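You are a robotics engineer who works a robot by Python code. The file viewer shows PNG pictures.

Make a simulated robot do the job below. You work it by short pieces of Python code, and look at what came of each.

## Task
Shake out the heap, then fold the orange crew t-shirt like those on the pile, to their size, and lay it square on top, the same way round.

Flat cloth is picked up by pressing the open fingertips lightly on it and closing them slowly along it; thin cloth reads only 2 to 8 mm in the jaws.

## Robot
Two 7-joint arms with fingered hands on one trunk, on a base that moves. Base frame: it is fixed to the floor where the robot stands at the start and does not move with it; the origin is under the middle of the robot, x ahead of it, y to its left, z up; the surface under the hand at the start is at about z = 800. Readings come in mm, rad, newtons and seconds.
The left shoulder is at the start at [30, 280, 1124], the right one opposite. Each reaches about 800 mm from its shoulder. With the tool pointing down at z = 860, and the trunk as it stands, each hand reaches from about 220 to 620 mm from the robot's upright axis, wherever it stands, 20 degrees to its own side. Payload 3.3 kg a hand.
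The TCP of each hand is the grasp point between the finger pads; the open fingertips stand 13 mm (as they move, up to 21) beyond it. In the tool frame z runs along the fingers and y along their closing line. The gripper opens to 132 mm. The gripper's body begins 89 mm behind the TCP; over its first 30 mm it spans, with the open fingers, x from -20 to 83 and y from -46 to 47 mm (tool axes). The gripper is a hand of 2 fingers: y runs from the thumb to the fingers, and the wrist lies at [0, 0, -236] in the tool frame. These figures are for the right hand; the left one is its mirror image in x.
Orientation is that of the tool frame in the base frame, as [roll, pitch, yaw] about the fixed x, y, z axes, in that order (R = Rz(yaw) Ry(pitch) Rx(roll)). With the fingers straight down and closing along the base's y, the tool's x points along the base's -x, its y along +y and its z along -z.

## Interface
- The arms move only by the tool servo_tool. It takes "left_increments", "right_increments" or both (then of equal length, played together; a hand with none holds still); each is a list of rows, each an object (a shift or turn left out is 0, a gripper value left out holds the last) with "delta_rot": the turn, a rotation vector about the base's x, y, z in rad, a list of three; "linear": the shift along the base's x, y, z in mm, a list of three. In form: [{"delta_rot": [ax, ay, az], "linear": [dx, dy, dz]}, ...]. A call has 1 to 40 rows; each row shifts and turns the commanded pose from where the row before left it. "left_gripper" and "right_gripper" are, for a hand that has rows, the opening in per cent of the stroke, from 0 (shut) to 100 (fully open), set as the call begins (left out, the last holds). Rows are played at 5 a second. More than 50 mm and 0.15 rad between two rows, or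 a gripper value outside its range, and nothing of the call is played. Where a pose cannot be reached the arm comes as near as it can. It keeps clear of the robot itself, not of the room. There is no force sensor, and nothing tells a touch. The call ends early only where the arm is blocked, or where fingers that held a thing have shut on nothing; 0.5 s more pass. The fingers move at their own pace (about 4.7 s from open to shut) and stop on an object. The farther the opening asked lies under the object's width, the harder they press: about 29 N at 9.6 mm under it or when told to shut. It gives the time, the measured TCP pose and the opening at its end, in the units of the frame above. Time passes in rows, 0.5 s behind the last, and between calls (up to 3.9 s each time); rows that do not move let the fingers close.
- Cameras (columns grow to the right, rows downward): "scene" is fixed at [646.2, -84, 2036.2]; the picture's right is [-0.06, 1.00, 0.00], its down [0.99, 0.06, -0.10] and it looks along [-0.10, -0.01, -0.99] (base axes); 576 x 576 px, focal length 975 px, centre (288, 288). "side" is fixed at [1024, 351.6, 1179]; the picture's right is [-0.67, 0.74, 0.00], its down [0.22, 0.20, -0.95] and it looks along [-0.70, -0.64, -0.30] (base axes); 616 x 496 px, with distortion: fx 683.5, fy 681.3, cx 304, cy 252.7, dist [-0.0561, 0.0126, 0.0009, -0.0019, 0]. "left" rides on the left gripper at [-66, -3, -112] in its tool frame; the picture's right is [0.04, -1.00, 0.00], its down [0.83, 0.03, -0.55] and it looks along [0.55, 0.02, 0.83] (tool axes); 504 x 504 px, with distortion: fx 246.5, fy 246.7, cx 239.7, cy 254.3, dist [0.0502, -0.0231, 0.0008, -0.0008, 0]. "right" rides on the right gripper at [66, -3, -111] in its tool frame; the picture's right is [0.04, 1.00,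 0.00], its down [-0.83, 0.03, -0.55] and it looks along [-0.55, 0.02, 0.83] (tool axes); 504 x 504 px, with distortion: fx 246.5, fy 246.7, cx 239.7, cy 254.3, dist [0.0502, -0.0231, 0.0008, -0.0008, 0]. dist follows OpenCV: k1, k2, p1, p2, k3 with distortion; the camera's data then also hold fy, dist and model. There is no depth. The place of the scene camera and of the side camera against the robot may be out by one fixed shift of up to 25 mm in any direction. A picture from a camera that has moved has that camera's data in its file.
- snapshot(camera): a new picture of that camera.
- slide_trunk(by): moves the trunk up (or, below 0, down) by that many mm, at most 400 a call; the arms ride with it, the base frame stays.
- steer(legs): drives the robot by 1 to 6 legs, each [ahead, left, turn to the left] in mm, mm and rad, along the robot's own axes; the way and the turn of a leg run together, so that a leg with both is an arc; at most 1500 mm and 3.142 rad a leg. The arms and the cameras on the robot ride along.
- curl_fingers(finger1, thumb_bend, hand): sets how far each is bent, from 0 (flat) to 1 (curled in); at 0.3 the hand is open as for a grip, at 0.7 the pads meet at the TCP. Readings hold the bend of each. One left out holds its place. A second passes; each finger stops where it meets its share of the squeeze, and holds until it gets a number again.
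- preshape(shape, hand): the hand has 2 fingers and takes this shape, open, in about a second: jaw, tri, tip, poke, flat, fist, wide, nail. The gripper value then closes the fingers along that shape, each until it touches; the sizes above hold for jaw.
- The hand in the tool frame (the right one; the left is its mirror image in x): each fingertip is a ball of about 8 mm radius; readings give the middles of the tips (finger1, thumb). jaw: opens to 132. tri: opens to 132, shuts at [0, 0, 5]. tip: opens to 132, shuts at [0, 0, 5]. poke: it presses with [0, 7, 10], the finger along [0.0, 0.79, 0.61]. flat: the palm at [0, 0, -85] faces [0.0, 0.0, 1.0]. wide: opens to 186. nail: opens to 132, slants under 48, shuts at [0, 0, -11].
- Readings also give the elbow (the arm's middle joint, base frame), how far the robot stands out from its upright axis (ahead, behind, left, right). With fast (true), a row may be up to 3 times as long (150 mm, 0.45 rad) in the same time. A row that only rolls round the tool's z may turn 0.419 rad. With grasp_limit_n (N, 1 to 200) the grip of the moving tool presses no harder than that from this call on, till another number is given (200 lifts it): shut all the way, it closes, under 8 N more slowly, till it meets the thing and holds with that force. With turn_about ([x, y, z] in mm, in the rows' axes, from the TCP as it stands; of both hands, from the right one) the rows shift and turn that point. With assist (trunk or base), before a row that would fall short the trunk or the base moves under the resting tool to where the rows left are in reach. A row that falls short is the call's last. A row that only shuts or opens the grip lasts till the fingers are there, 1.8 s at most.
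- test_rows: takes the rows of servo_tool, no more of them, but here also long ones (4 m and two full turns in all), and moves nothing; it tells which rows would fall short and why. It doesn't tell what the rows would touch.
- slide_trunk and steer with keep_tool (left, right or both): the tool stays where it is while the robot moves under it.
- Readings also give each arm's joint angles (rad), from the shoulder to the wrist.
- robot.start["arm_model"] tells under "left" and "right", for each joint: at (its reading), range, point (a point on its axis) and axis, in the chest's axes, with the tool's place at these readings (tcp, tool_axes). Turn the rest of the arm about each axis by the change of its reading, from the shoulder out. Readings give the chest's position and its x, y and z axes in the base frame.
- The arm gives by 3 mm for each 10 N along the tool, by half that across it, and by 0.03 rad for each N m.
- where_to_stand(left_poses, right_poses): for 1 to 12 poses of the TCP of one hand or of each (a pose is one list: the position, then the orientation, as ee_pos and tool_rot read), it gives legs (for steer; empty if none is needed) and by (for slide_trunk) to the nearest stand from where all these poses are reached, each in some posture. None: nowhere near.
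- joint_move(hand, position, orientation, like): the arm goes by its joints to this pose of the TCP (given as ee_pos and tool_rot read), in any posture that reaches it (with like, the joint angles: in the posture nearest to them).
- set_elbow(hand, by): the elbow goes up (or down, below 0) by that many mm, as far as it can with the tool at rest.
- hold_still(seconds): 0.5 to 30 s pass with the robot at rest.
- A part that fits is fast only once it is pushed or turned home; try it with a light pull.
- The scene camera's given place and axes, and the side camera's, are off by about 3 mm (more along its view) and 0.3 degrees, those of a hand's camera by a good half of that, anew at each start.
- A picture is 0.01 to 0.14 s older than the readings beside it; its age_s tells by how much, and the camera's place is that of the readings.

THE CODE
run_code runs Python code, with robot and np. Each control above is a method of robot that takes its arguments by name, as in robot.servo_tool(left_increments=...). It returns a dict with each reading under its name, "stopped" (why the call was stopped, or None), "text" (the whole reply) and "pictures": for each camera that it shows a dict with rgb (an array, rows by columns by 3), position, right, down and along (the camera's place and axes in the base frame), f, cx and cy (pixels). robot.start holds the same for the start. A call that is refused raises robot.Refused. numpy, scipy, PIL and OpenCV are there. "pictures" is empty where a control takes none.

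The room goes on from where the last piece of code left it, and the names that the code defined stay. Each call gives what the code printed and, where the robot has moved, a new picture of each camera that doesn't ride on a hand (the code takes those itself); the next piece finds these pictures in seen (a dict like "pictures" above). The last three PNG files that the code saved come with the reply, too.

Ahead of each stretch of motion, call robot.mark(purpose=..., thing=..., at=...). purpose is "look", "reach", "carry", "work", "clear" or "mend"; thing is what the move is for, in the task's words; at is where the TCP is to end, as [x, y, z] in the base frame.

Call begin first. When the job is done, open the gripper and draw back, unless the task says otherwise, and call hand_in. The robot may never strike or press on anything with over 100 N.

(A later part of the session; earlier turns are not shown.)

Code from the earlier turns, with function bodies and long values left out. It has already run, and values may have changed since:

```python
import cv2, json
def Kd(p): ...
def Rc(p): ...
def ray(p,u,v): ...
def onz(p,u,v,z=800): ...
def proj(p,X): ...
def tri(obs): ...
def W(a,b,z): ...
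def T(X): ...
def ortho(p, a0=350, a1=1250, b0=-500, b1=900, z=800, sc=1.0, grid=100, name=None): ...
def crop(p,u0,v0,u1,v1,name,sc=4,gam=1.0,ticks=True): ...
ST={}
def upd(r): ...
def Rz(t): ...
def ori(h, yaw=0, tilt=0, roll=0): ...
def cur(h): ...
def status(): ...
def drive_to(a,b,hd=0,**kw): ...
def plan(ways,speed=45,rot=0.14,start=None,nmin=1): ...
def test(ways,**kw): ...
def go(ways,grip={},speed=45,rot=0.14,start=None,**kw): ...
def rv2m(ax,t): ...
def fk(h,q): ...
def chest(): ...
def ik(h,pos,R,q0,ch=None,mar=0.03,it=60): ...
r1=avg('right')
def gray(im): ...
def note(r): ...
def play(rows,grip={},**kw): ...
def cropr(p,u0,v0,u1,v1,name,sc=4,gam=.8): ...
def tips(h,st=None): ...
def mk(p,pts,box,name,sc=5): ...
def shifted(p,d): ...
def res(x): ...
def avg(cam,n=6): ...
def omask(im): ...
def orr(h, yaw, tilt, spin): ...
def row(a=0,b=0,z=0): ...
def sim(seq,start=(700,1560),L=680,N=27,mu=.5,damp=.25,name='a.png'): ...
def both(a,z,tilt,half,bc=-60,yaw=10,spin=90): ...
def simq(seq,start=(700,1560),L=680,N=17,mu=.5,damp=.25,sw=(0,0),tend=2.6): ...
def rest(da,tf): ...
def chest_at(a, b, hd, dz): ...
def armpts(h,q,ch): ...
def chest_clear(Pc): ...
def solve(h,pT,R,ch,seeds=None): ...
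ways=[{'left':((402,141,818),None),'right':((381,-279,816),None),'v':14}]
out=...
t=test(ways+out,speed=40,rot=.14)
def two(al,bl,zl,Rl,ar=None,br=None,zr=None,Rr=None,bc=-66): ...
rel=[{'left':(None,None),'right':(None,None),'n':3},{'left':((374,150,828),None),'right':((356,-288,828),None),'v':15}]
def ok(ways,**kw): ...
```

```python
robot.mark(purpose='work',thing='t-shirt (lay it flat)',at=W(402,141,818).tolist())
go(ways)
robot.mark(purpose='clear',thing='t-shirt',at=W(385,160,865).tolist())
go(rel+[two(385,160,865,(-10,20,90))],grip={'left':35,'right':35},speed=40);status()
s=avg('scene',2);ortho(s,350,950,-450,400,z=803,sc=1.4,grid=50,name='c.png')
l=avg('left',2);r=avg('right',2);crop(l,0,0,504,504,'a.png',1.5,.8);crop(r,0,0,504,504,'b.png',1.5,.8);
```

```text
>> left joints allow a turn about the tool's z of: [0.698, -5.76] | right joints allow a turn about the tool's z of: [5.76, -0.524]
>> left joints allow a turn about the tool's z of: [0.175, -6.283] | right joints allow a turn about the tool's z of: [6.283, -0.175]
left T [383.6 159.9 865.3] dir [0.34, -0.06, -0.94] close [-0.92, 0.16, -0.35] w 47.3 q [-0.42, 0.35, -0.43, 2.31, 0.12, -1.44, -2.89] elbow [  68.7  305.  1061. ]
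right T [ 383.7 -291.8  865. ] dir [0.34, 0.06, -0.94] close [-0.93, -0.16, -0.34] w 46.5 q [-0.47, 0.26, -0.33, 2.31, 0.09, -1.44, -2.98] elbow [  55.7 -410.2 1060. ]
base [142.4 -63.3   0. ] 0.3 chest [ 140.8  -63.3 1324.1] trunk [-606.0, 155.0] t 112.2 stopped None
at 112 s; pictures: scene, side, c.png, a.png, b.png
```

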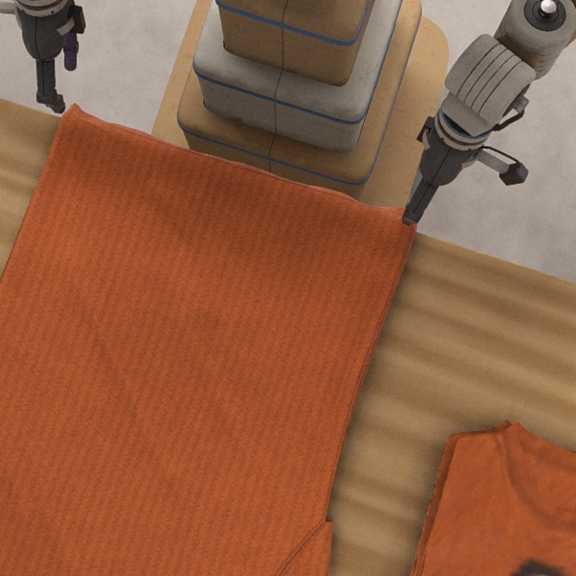

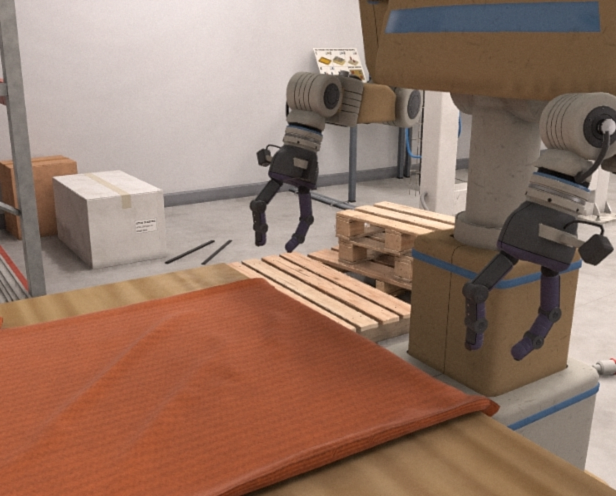

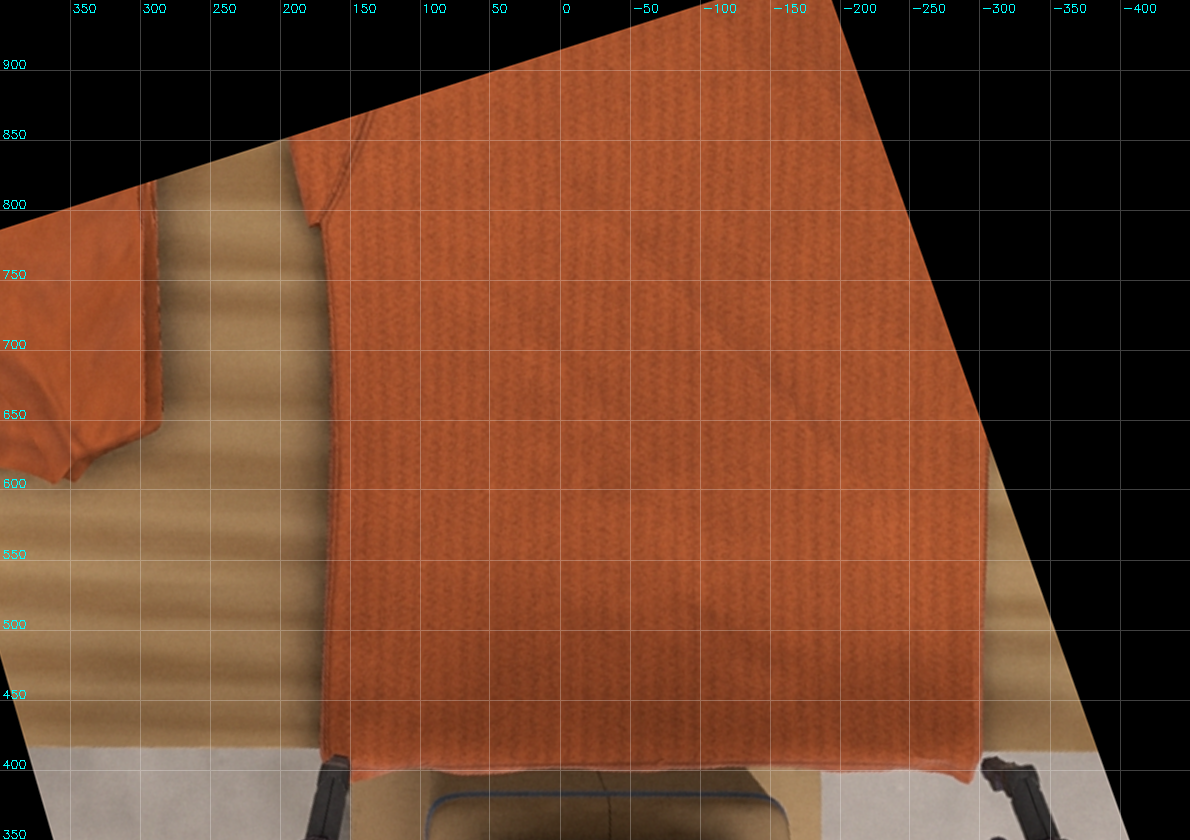

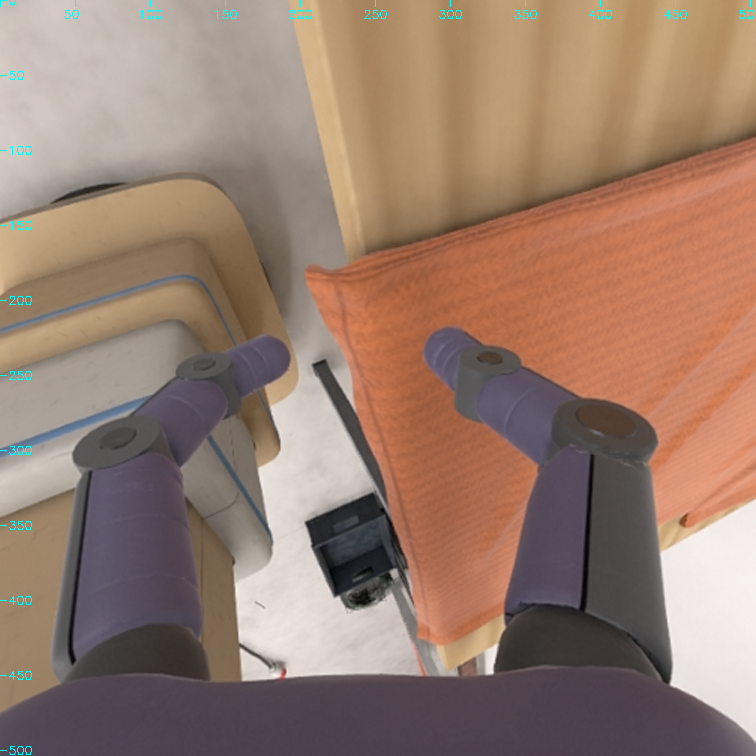

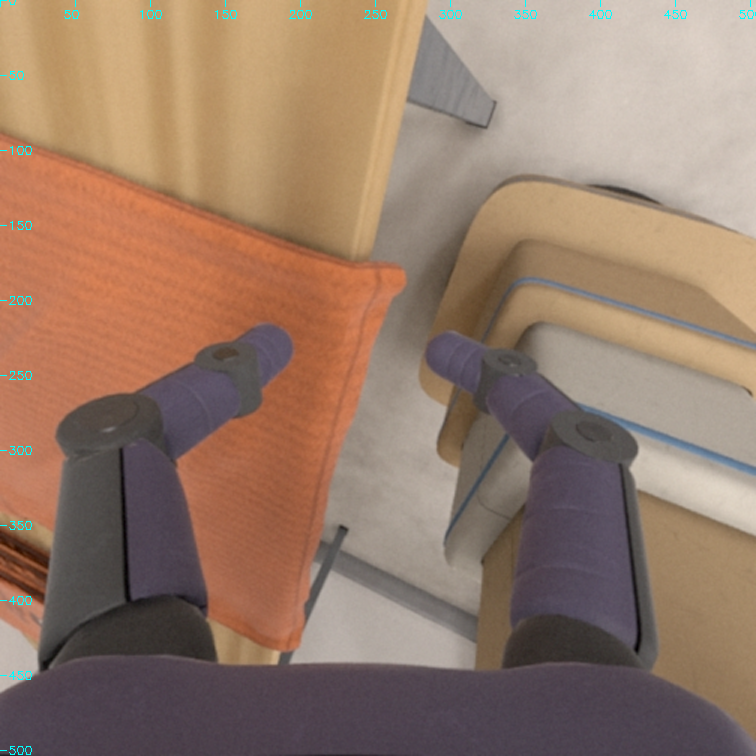

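```python
for o in ([two(540,190,930,(-5,20,55)),two(690,200,1110,(0,35,0))],[two(520,190,950,(-5,35,50)),two(690,200,1110,(0,45,0))],[two(540,190,900,(-5,12,70)),two(680,200,1000,(0,25,0))],[two(540,190,920,(-5,30,55)),two(720,200,1060,(0,42,0))]):
    print(ok(o))
```

```text
(True, 'every row is in reach')
(True, 'every row is in reach')
(True, 'every row is in reach')
(True, 'every row is in reach')
at 112 s; pictures: scene, side
```

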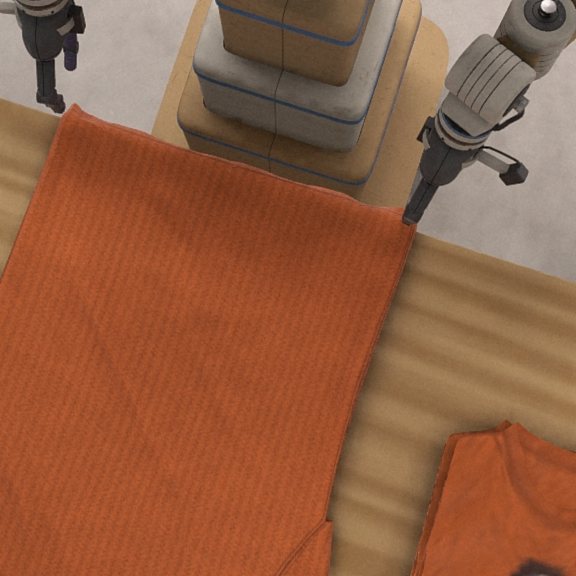

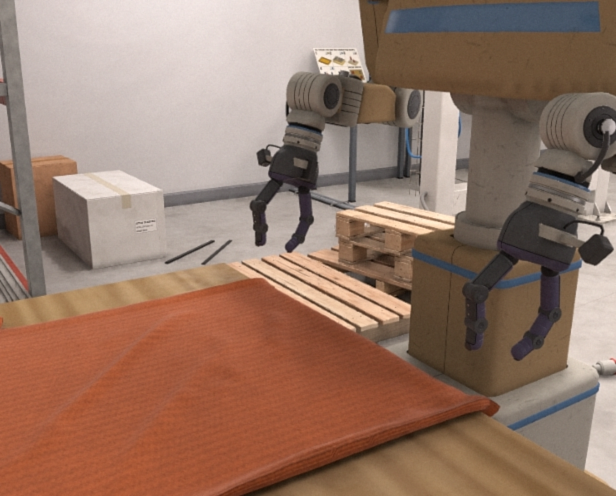

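```python
o=[two(540,190,930,(-5,20,55)),two(680,195,1100,(0,24,0))]
k_=ok(o);print(k_)
if k_[0]:
    robot.mark(purpose='reach',thing='t-shirt sleeves',at=W(800,195,1100).tolist())
    go(o,grip={'left':45,'right':45});note(drive_to(258,-66));status()
    lA=avg('left',4);rA=avg('right',4)
    ortho(lA,700,1180,-450,350,z=803,sc=1.6,grid=50,name='a.png');ortho(rA,700,1180,-450,350,z=803,sc=1.6,grid=50,name='b.png')
```

```text
(True, 'every row is in reach')
>> left joints allow a turn about the tool's z of: [1.745, -4.712] | right joints allow a turn about the tool's z of: [4.712, -1.745]
left T [ 794.4  190.  1099.8] dir [0.41, -0.0, -0.91] close [-0.0, -1.0, 0.0] w 58.5 q [0.8, 0.11, -0.3, 1.64, 0.5, -2.02, -1.77] elbow [ 501.7  236.4 1142. ]
right T [ 793.4 -332.  1100.1] dir [0.4, -0.0, -0.91] close [0.0, 1.0, 0.0] w 59.3 q [0.8, 0.1, -0.26, 1.65, 0.43, -2.02, -1.75] elbow [ 500.6 -369.2 1141. ]
base [256.2 -69.7   0. ] -0.3 chest [ 259.2  -66.8 1324.5] trunk [-606.0, 155.0] t 117.0 stopped None
at 117 s; pictures: scene, side, a.png, b.png
```

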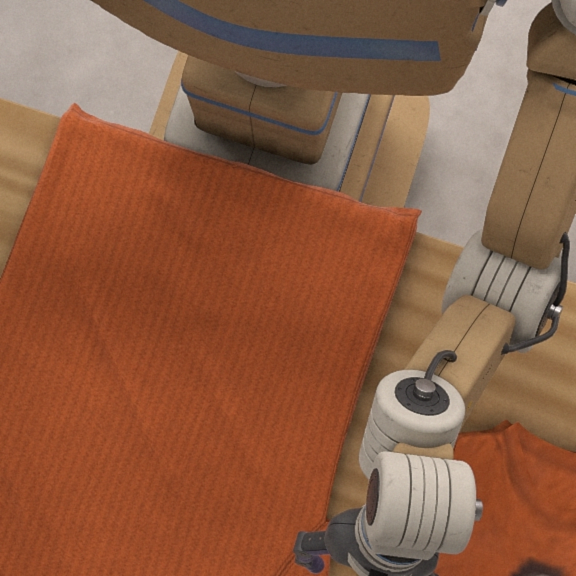

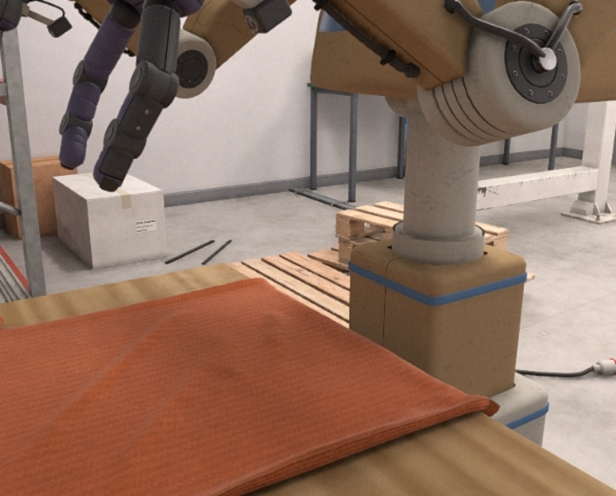

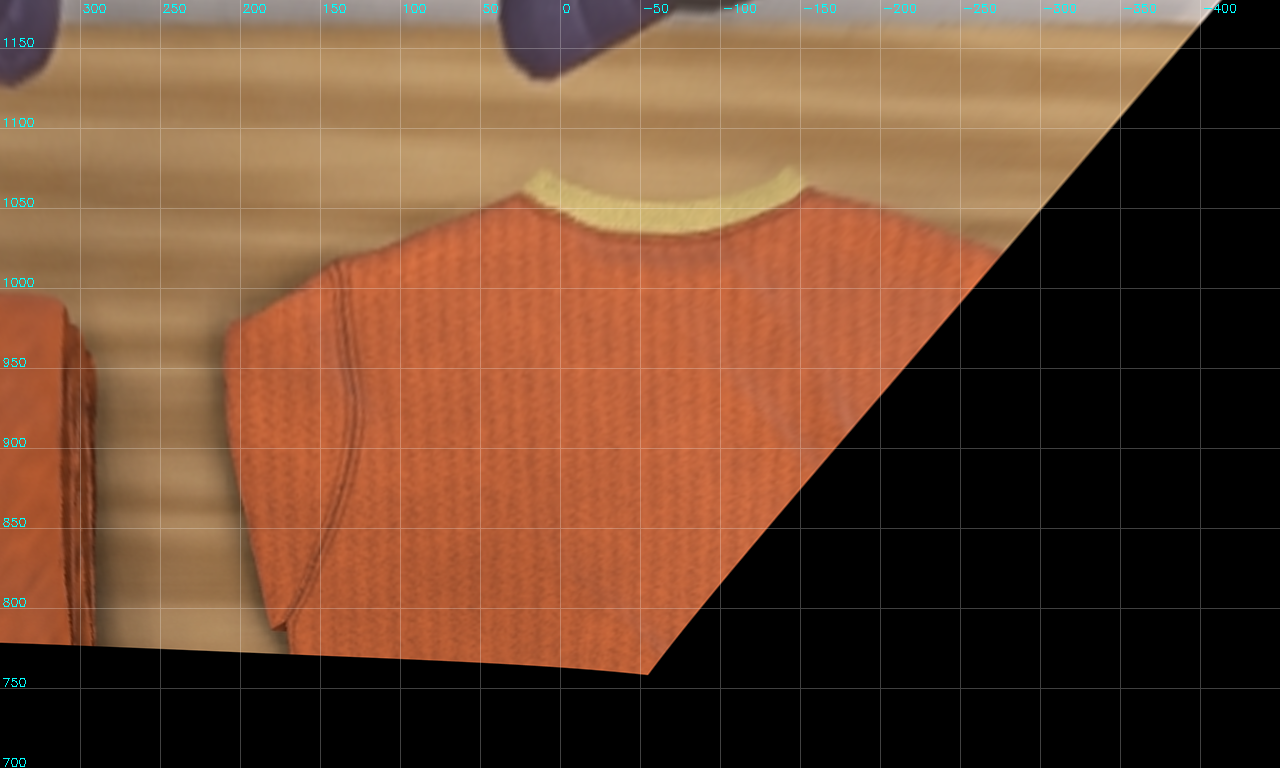

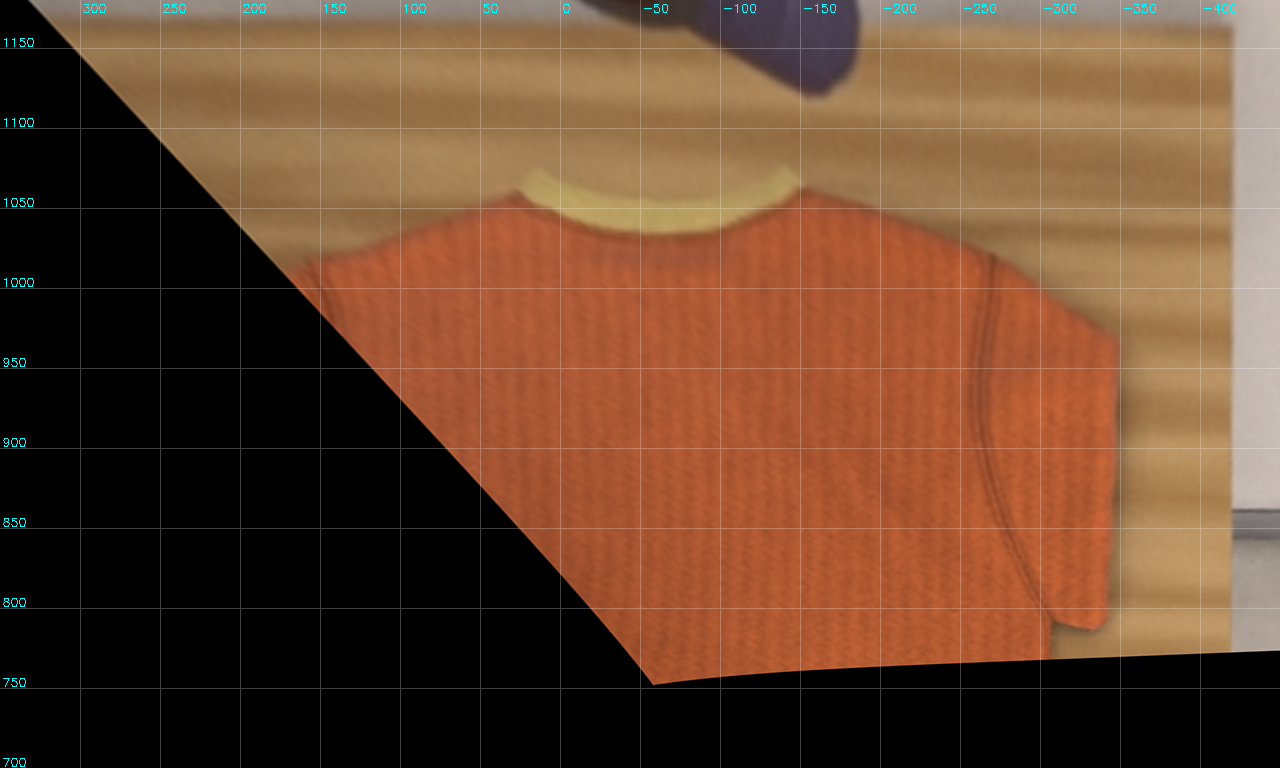

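```python
robot.mark(purpose='reach',thing='t-shirt sleeves',at=W(795,190,920).tolist())
note(upd(robot.slide_trunk(by=-180)));status();print(ST['left_fingertips'],ST['right_fingertips'])
lB=avg('left',4);rB=avg('right',4)
crop(lB,0,0,504,300,'a.png',2.5,.85);crop(rB,0,0,504,300,'b.png',2.5,.85)
crop(lA,0,0,504,300,'c.png',2.5,.85)
```

```text
left T [795.6 189.6 919.8] dir [0.41, -0.0, -0.91] close [-0.0, -1.0, 0.0] w 58.5 q [0.78, -0.02, -0.05, 1.7, -0.01, -2.02, -1.5] elbow [500.6 205.1 950. ]
right T [ 794.5 -332.1  918.2] dir [0.4, -0.0, -0.91] close [0.0, 1.0, 0.0] w 59.3 q [0.79, 0.01, -0.09, 1.7, 0.09, -2.02, -1.57] elbow [ 500.4 -348.6  951. ]
base [255.8 -69.7   0. ] -0.3 chest [ 267.   -66.7 1145.3] trunk [-426.0, 335.0] t 119.8 stopped None
[[0.1, 37.0, 4.6], [-0.1, -38.0, 5.0]] [[0.3, 37.2, 4.9], [0.6, -37.5, 5.4]]
at 120 s; pictures: scene, side, a.png, b.png, c.png
```

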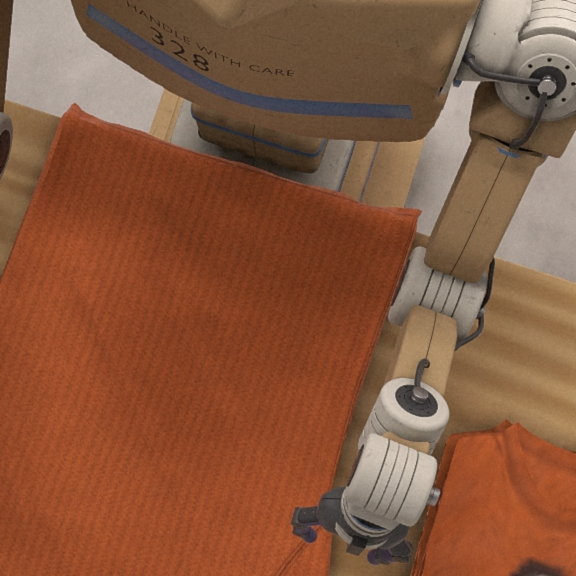

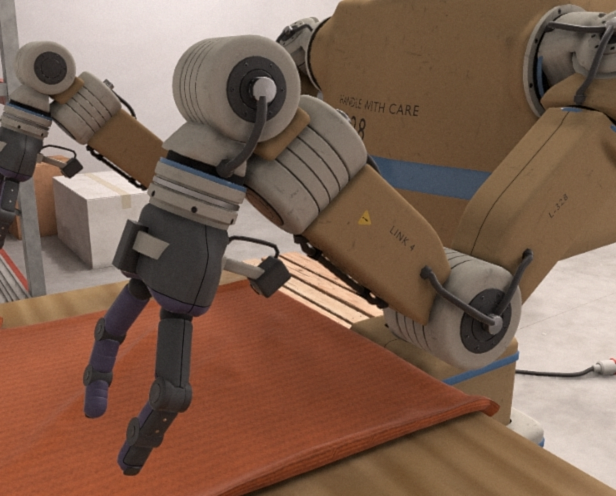

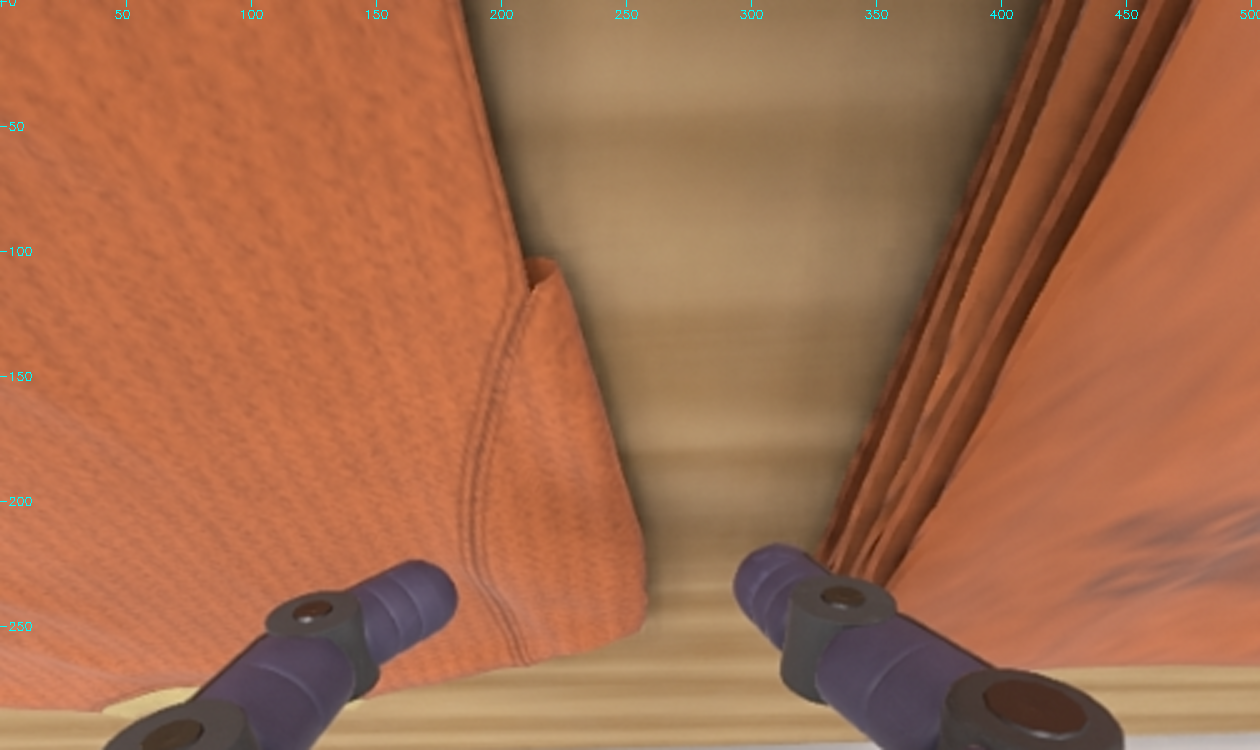

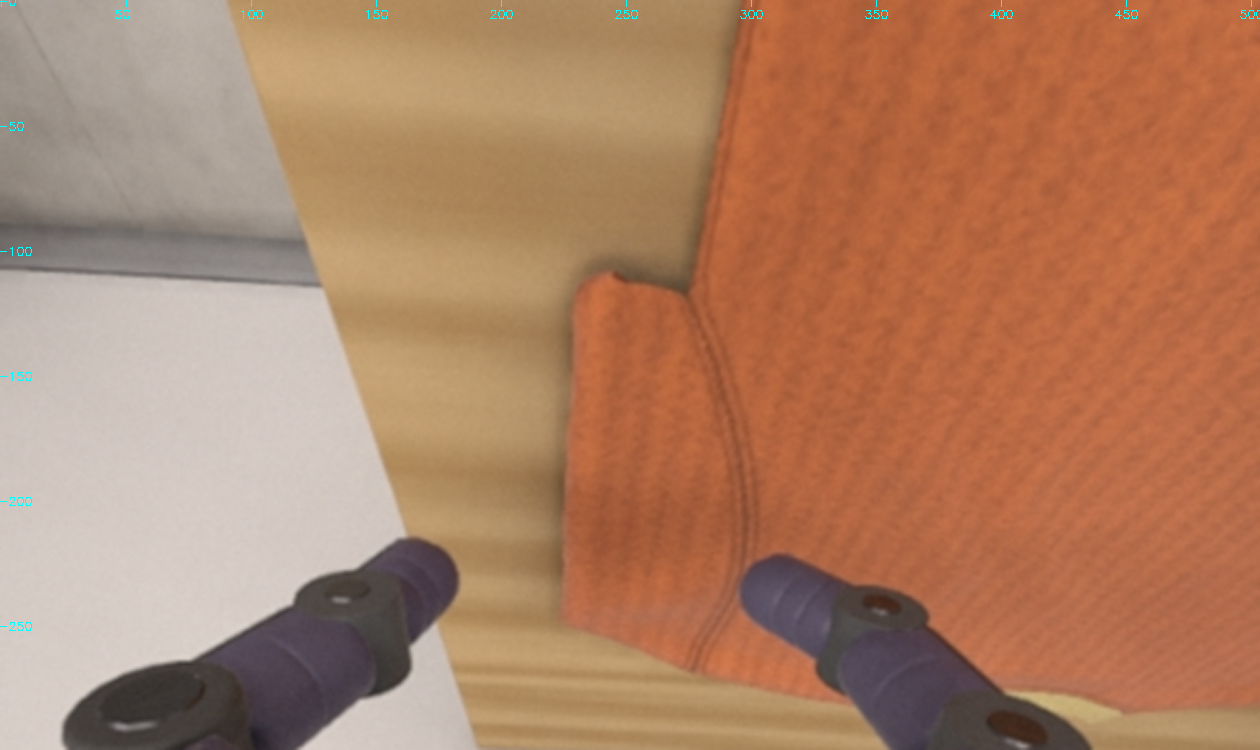

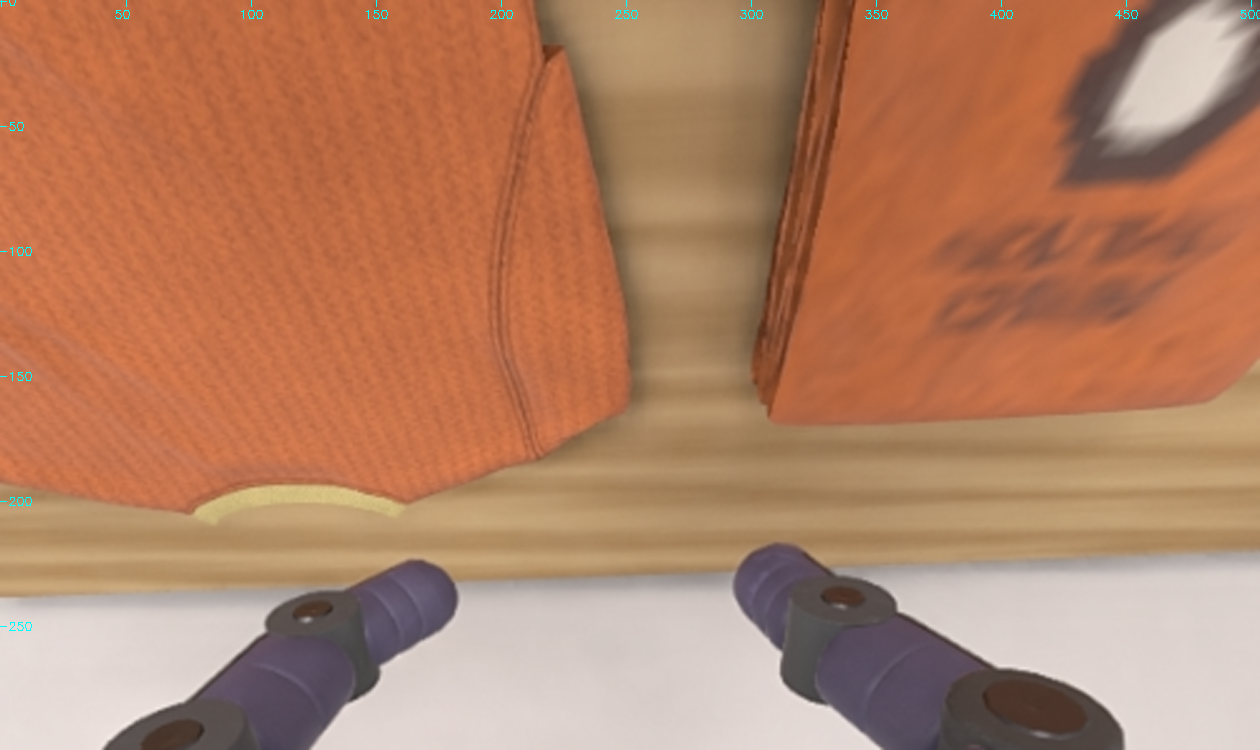

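```python
for n,ob in {'L underarm':[(lA,218,24),(lB,212,116)],'L shoulder':[(lA,214,183),(lB,208,265)],'L sleeve top':[(lA,250,163),(lB,256,251)],'collar':[(lA,77,205),(lB,41,284)]}.items():
    X,e=tri(ob);print(n,T(X),e)
for z in (795,800,805):
    print(z,'right edge',T(onz(rB,91,0,z))[1],T(onz(rB,163,215,z))[1],T(onz(rB,188,294,z))[1],'far edge',T(onz(lA,240,229,z))[0],T(onz(lB,400,296,z))[0],T(onz(r1,250,364,z))[0])
print('sleeve edges',T(onz(lB,258,225,806)),T(onz(lB,252,195,806)),T(onz(rB,225,220,806)),T(onz(rB,224,248,806)))
# table height from the wood grain between the two left views
best=[]
for z in np.arange(790,812,1.):
    g=[ortho(p,800,1000,230,270,z=z,grid=0).astype(float).mean((1,2)) for p in (lA,lB)];g=[np.gradient(cv2.GaussianBlur(x[:,None],(0,0),3)[:,0]) for x in g]
    best.append((round(np.corrcoef(g[0][10:-10],g[1][10:-10])[0,1],3),z))
print(sorted(best)[-4:])
AG=928
reach=[{'left':((890,195,865),ori('left',0,40)),'right':((890,-336,865),ori('right',0,40))},{'left':((AG,195,825),ori('left',0,43)),'right':((AG,-336,825),ori('right',0,43))},{'left':((AG,195,808),None),'right':((AG,-336,808),None),'v':9}]
foldL=[{'left':((AG,150,880),None)},{'left':((AG+2,70,915),ori('left',-8,44))},{'left':((AG+3,0,880),ori('left',-14,45))},{'left':((AG+3,-30,828),ori('left',-15,45))}]
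foldR=[{'right':((AG,-285,880),None)},{'right':((AG+2,-200,920),ori('right',8,44))},{'right':((AG+3,-125,885),ori('right',14,45))},{'right':((AG+3,-90,828),ori('right',15,45))}]
print(ok(reach));print(ok(reach+foldL));print(ok(reach+foldR))
```

```text
L underarm [787.  173.1 817.4] [0.3, 0.3]
L shoulder [1012.3  137.4  807.4] [1.1, 1.1]
L sleeve top [965.1 207.  815.8] [0.4, 0.4]
collar [1061.2 -150.6  804.2] [0.4, 0.4]
795 right edge -421.916965275253 -422.7519822781875 -425.9227500775885 far edge 1170.943320361016 1184.820276008328 1177.6440175041723
800 right edge -419.74009719259 -420.5541654498412 -423.6453856376166 far edge 1164.5957844472562 1172.3986148473207 1169.932641777308
805 right edge -417.56322910992714 -418.35634862149516 -421.3680211976447 far edge 1158.2482485334967 1159.9769536863134 1162.2212660504438
sleeve edges [923.3 209.5 806. ] [874.3 202.2 806. ] [ 910.5 -347.6  806. ] [ 968.7 -349.9  806. ]
[(np.float64(0.877), np.float64(799.0)), (np.float64(0.885), np.float64(802.0)), (np.float64(0.889), np.float64(800.0)), (np.float64(0.891), np.float64(801.0))]
(True, 'every row is in reach')
(True, 'every row is in reach')
(False, "right hand would fall short: row 16 (row 16: the arm would meet the robot's body; short by 21.0 mm and 0.0 rad; another posture of the arm reaches the last pose; with ass")
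at 120 s; pictures: scene, side
```

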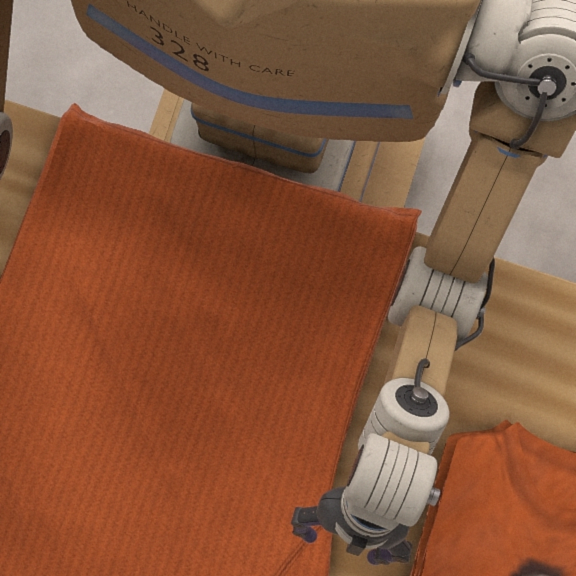

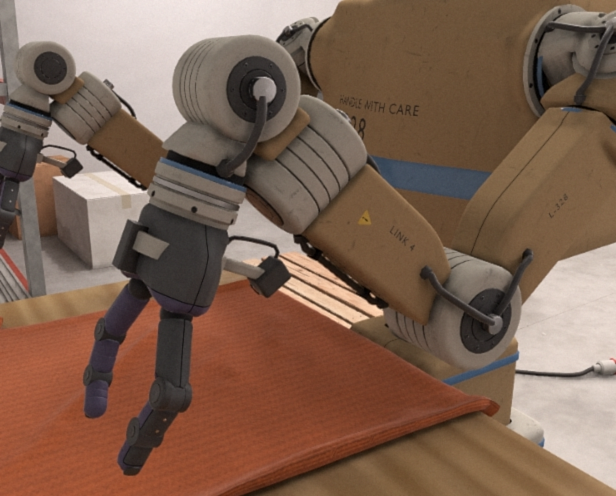

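```python
def foldpath(h,b0,b1,yw,top=915,a=AG,zend=828,t=44):
    sg=1 if h=='right' else -1
    ws=[]
    for f,zf in [(.17,.66),(.5,1),(.83,.72),(1,0)]:
        ws.append({h:((a+3*f,b0+(b1-b0)*f,zend+(top-zend)*zf if f>.3 else 810+(top-810)*zf),ori(h,sg*yw*min(1,f*1.3),t))})
    return ws
for yw in (20,28,35):
    for top in (900,920):
        print(yw,top,ok(reach+foldpath('right',-315,-92,yw,top))[0],ok(reach+foldpath('left',175,-30,yw,top))[0])
```

```text
20 900 True True
20 920 True True
28 900 True True
28 920 True True
35 900 True True
35 920 True True
at 120 s; pictures: scene, side
```

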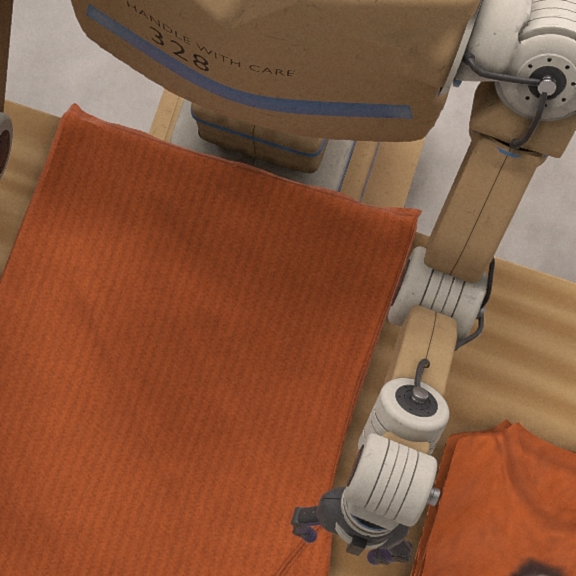

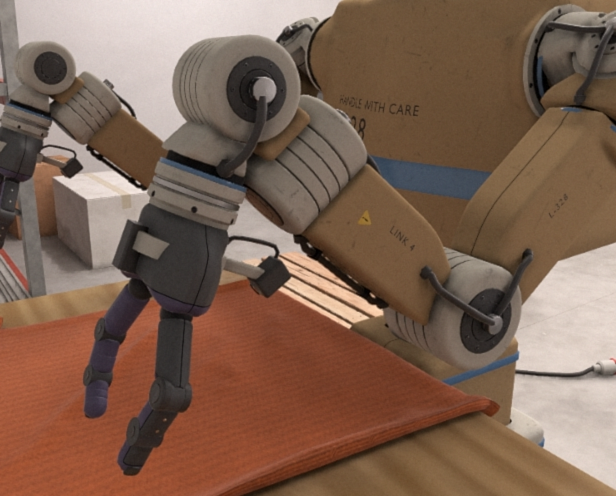

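```python
reach=[{'left':((890,194,868),ori('left',0,40,-3)),'right':((890,-333,868),ori('right',0,40,3))},{'left':((AG,194,832),ori('left',0,43,-5)),'right':((AG,-333,832),ori('right',0,43,5)),'v':30},{'left':((AG,194,813),None),'right':((AG,-333,813),None),'v':7}]
k_=ok(reach);print(k_)
if k_[0]:
    robot.mark(purpose='reach',thing='t-shirt sleeves',at=W(AG,194,813).tolist())
    go(reach,grip={'left':33,'right':33});status();print([T(x) for h in('left','right') for x in tips(h)])
    l=avg('left',2);r=avg('right',2);crop(l,60,60,440,380,'a.png',2.5,.85);crop(r,60,60,440,380,'b.png',2.5,.85)
```

```text
(True, 'every row is in reach')
>> left joints allow a turn about the tool's z of: [4.014, -1.222] | right joints allow a turn about the tool's z of: [1.222, -4.014]
left T [928.5 194.5 815.3] dir [0.68, -0.08, -0.73] close [-0.06, -1.0, 0.06] w 44.2 q [0.77, -0.04, 0.1, 1.11, -0.09, -1.08, -1.59] elbow [496.7 204.1 947. ]
right T [ 928.4 -333.2  815.1] dir [0.68, 0.08, -0.73] close [-0.06, 1.0, 0.06] w 45.0 q [0.78, -0.07, 0.15, 1.1, -0.03, -1.08, -1.7] elbow [ 497.9 -330.7  949. ]
base [255.8 -69.7   0. ] -0.3 chest [ 266.   -66.6 1145.5] trunk [-426.0, 335.0] t 121.8 stopped None
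[array([930.6, 164.5, 812.9]), array([932.7, 223.7, 811.3]), array([ 930.4, -302.4,  813.4]), array([ 933. , -363. ,  810.2])]
at 122 s; pictures: scene, side, a.png, b.png
```

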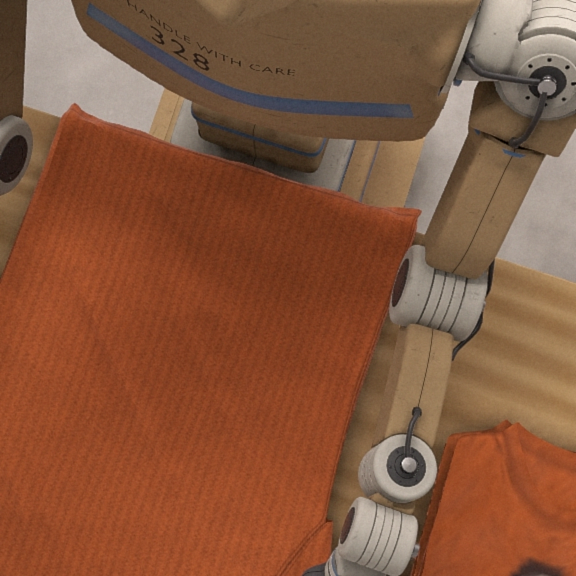

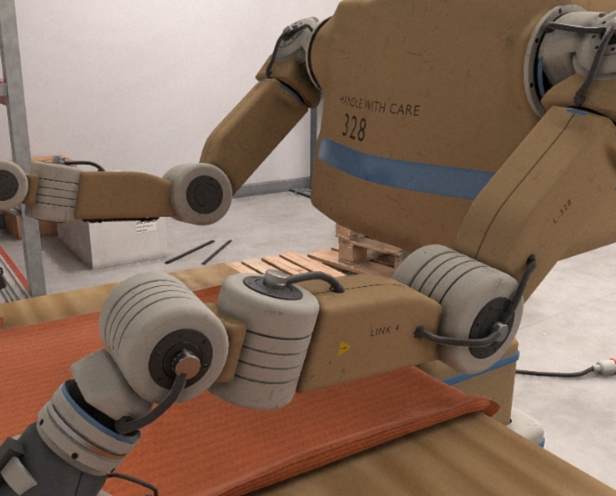

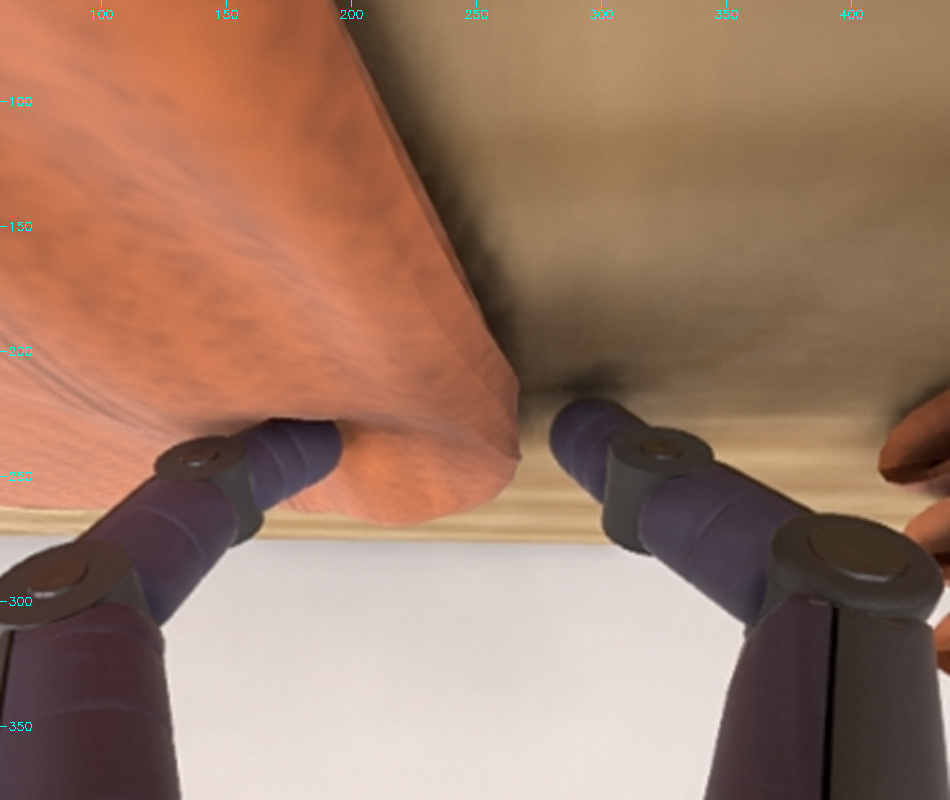

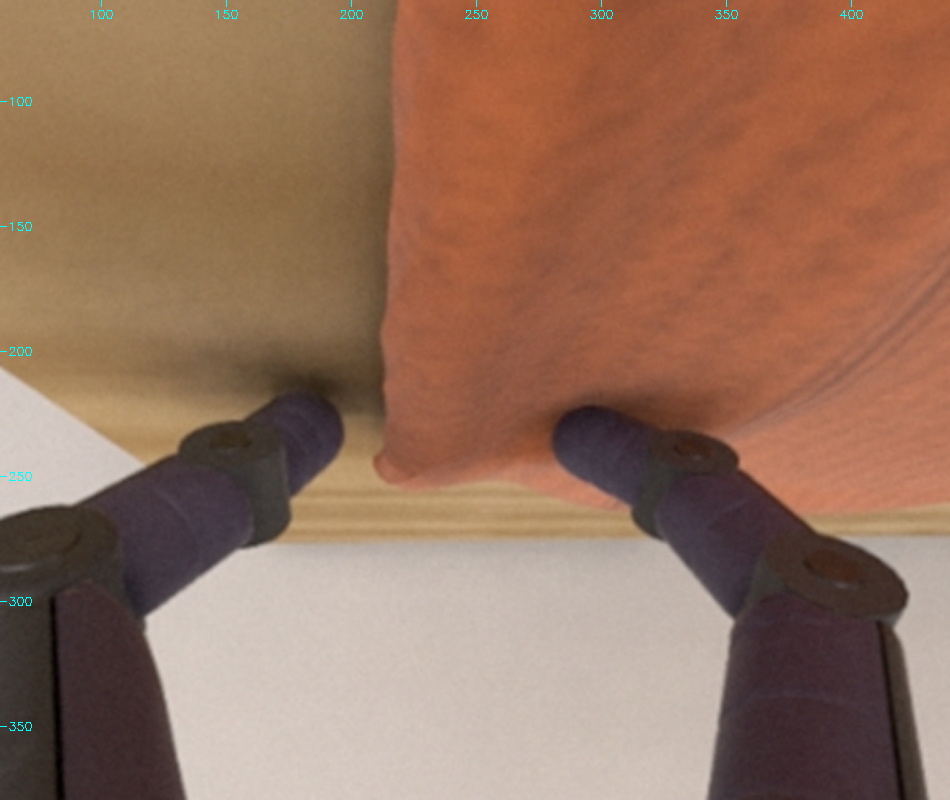

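```python
def pinch(mv,limit=20,n=8):
    # mv: {hand:(da,db,dz)} total shift while closing
    rows={h:[row(v[0]/n,v[1]/n,v[2]/2 if i<2 else 0) for i in range(n)]+[row()]*2 for h,v in mv.items()}
    return play(rows,{h:0 for h in mv},grasp_limit_n=limit)
pinch({'left':(0,-10,-2),'right':(0,10,-2)});status();print(ST['left_fingertips'],ST['right_fingertips'])
l=avg('left',2);r=avg('right',2);crop(l,60,60,440,380,'a.png',2.5,.85);crop(r,60,60,440,380,'b.png',2.5,.85)
```

```text
>> left joints allow a turn about the tool's z of: [4.014, -1.222] | right joints allow a turn about the tool's z of: [1.047, -4.014]
left T [929.2 186.3 815.1] dir [0.69, -0.08, -0.72] close [-0.05, -1.0, 0.06] w 0.5 q [0.77, -0.05, 0.07, 1.1, -0.07, -1.07, -1.58] elbow [497.4 201.2 948. ]
right T [ 928.5 -324.4  814.9] dir [0.69, 0.08, -0.72] close [-0.05, 1.0, 0.06] w 0.0 q [0.77, -0.08, 0.13, 1.1, -0.02, -1.07, -1.69] elbow [ 496.9 -326.8  948. ]
base [255.8 -69.7   0. ] -0.3 chest [ 264.7  -66.5 1145.4] trunk [-426.0, 335.0] t 124.3 stopped None
[[-0.1, 14.1, 5.3], [0.1, -7.1, 5.8]] [[0.1, 11.9, 4.8], [-0.4, -7.6, 6.1]]
at 125 s; pictures: scene, side, a.png, b.png
```

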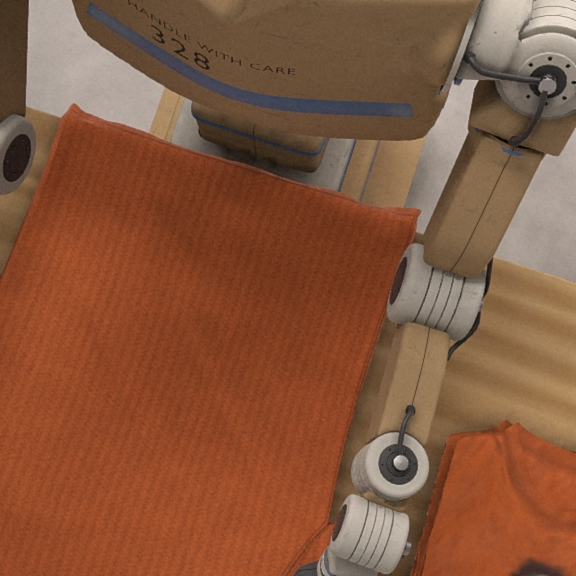

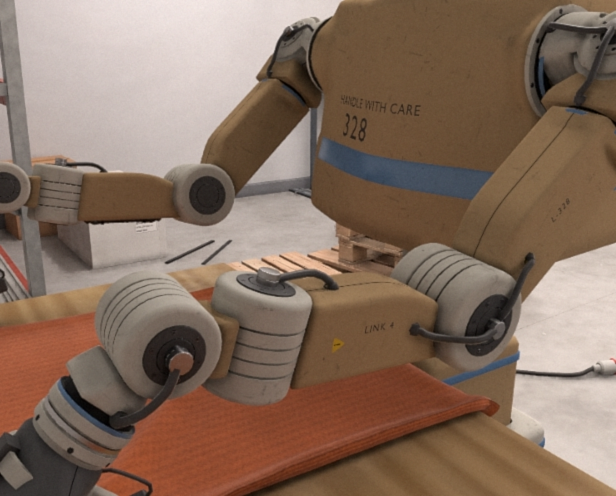

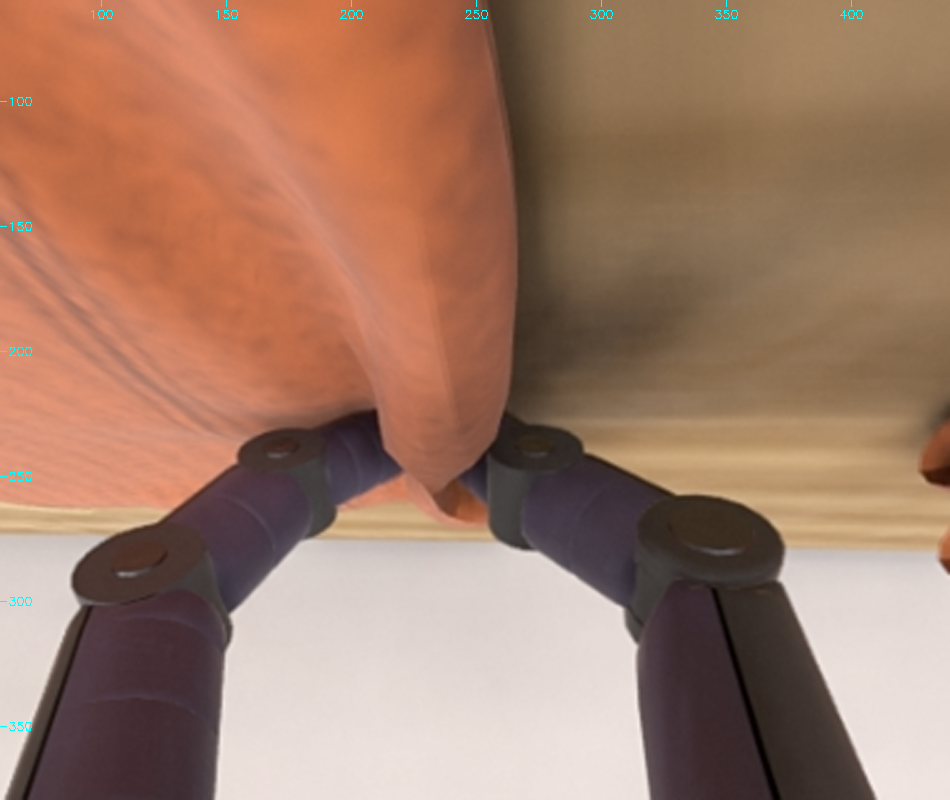

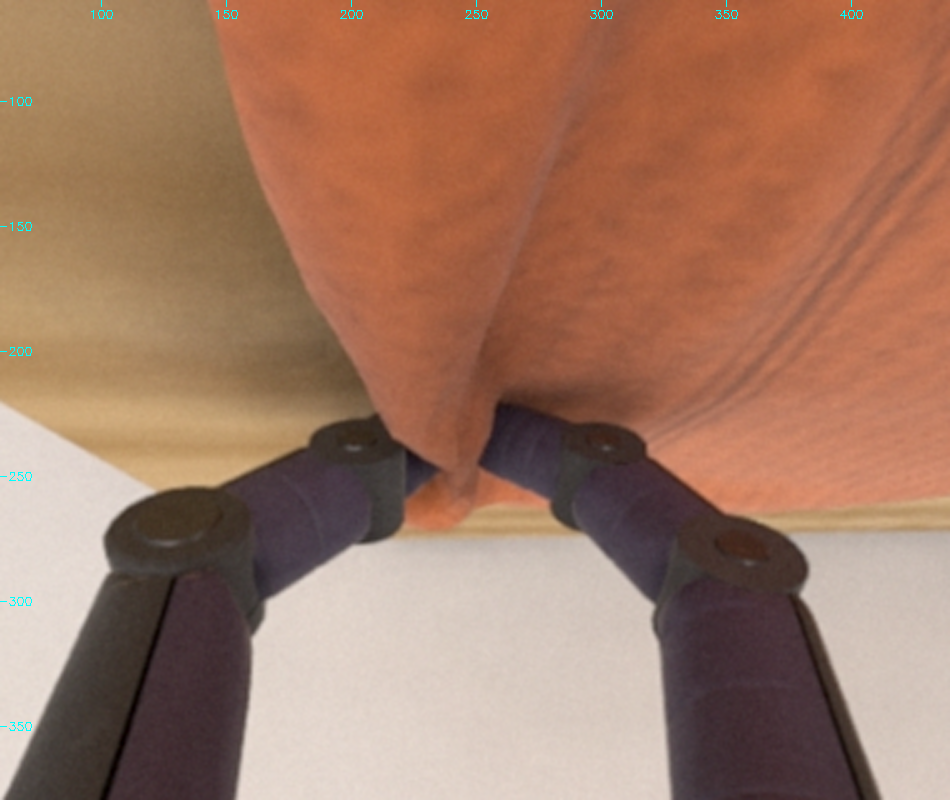

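```python
def arc(h,pts,a,yw,t=44,v=26):
    sg=1 if h=='right' else -1;n=len(pts)
    return [{h:((a+3*(i+1)/n,b,z),ori(h,sg*yw*min(1,(i+1)/n*1.2),t,sg*5)),'v':v} for i,(b,z) in enumerate(pts)]
fl=arc('left',[(158,860),(115,890),(70,900),(22,886),(-10,856),(-22,832)],AG,20)
k_=ok(fl);print(k_)
if k_[0]:
    robot.mark(purpose='work',thing='t-shirt (fold left sleeve in)',at=W(AG+3,-22,832).tolist())
    go(fl);status()
    l=avg('left',2);r=avg('right',2);s=avg('scene',2);crop(l,0,0,504,400,'a.png',2,.85);crop(r,0,0,504,400,'b.png',2,.85);ortho(s,350,950,-450,400,z=803,sc=1.4,grid=50,name='c.png')
```

```text
(True, 'every row is in reach')
>> left joints allow a turn about the tool's z of: [4.014, 0.0]
left T [930.3 -24.3 826.9] dir [0.61, -0.32, -0.72] close [-0.4, -0.91, 0.07] w 0.5 q [0.98, -0.28, -0.07, 0.71, -0.13, -0.92, -1.61] elbow [ 524.7  131.8 1002. ]
right T [ 929.  -323.8  814.5] dir [0.69, 0.08, -0.72] close [-0.06, 1.0, 0.06] w 0.8 q [0.77, -0.08, 0.13, 1.11, -0.02, -1.08, -1.69] elbow [ 496.9 -326.8  947. ]
base [255.8 -69.7   0. ] -0.3 chest [ 266.4  -67.  1144.4] trunk [-426.0, 335.0] t 128.2 stopped None
at 128 s; pictures: scene, side, a.png, b.png, c.png
```

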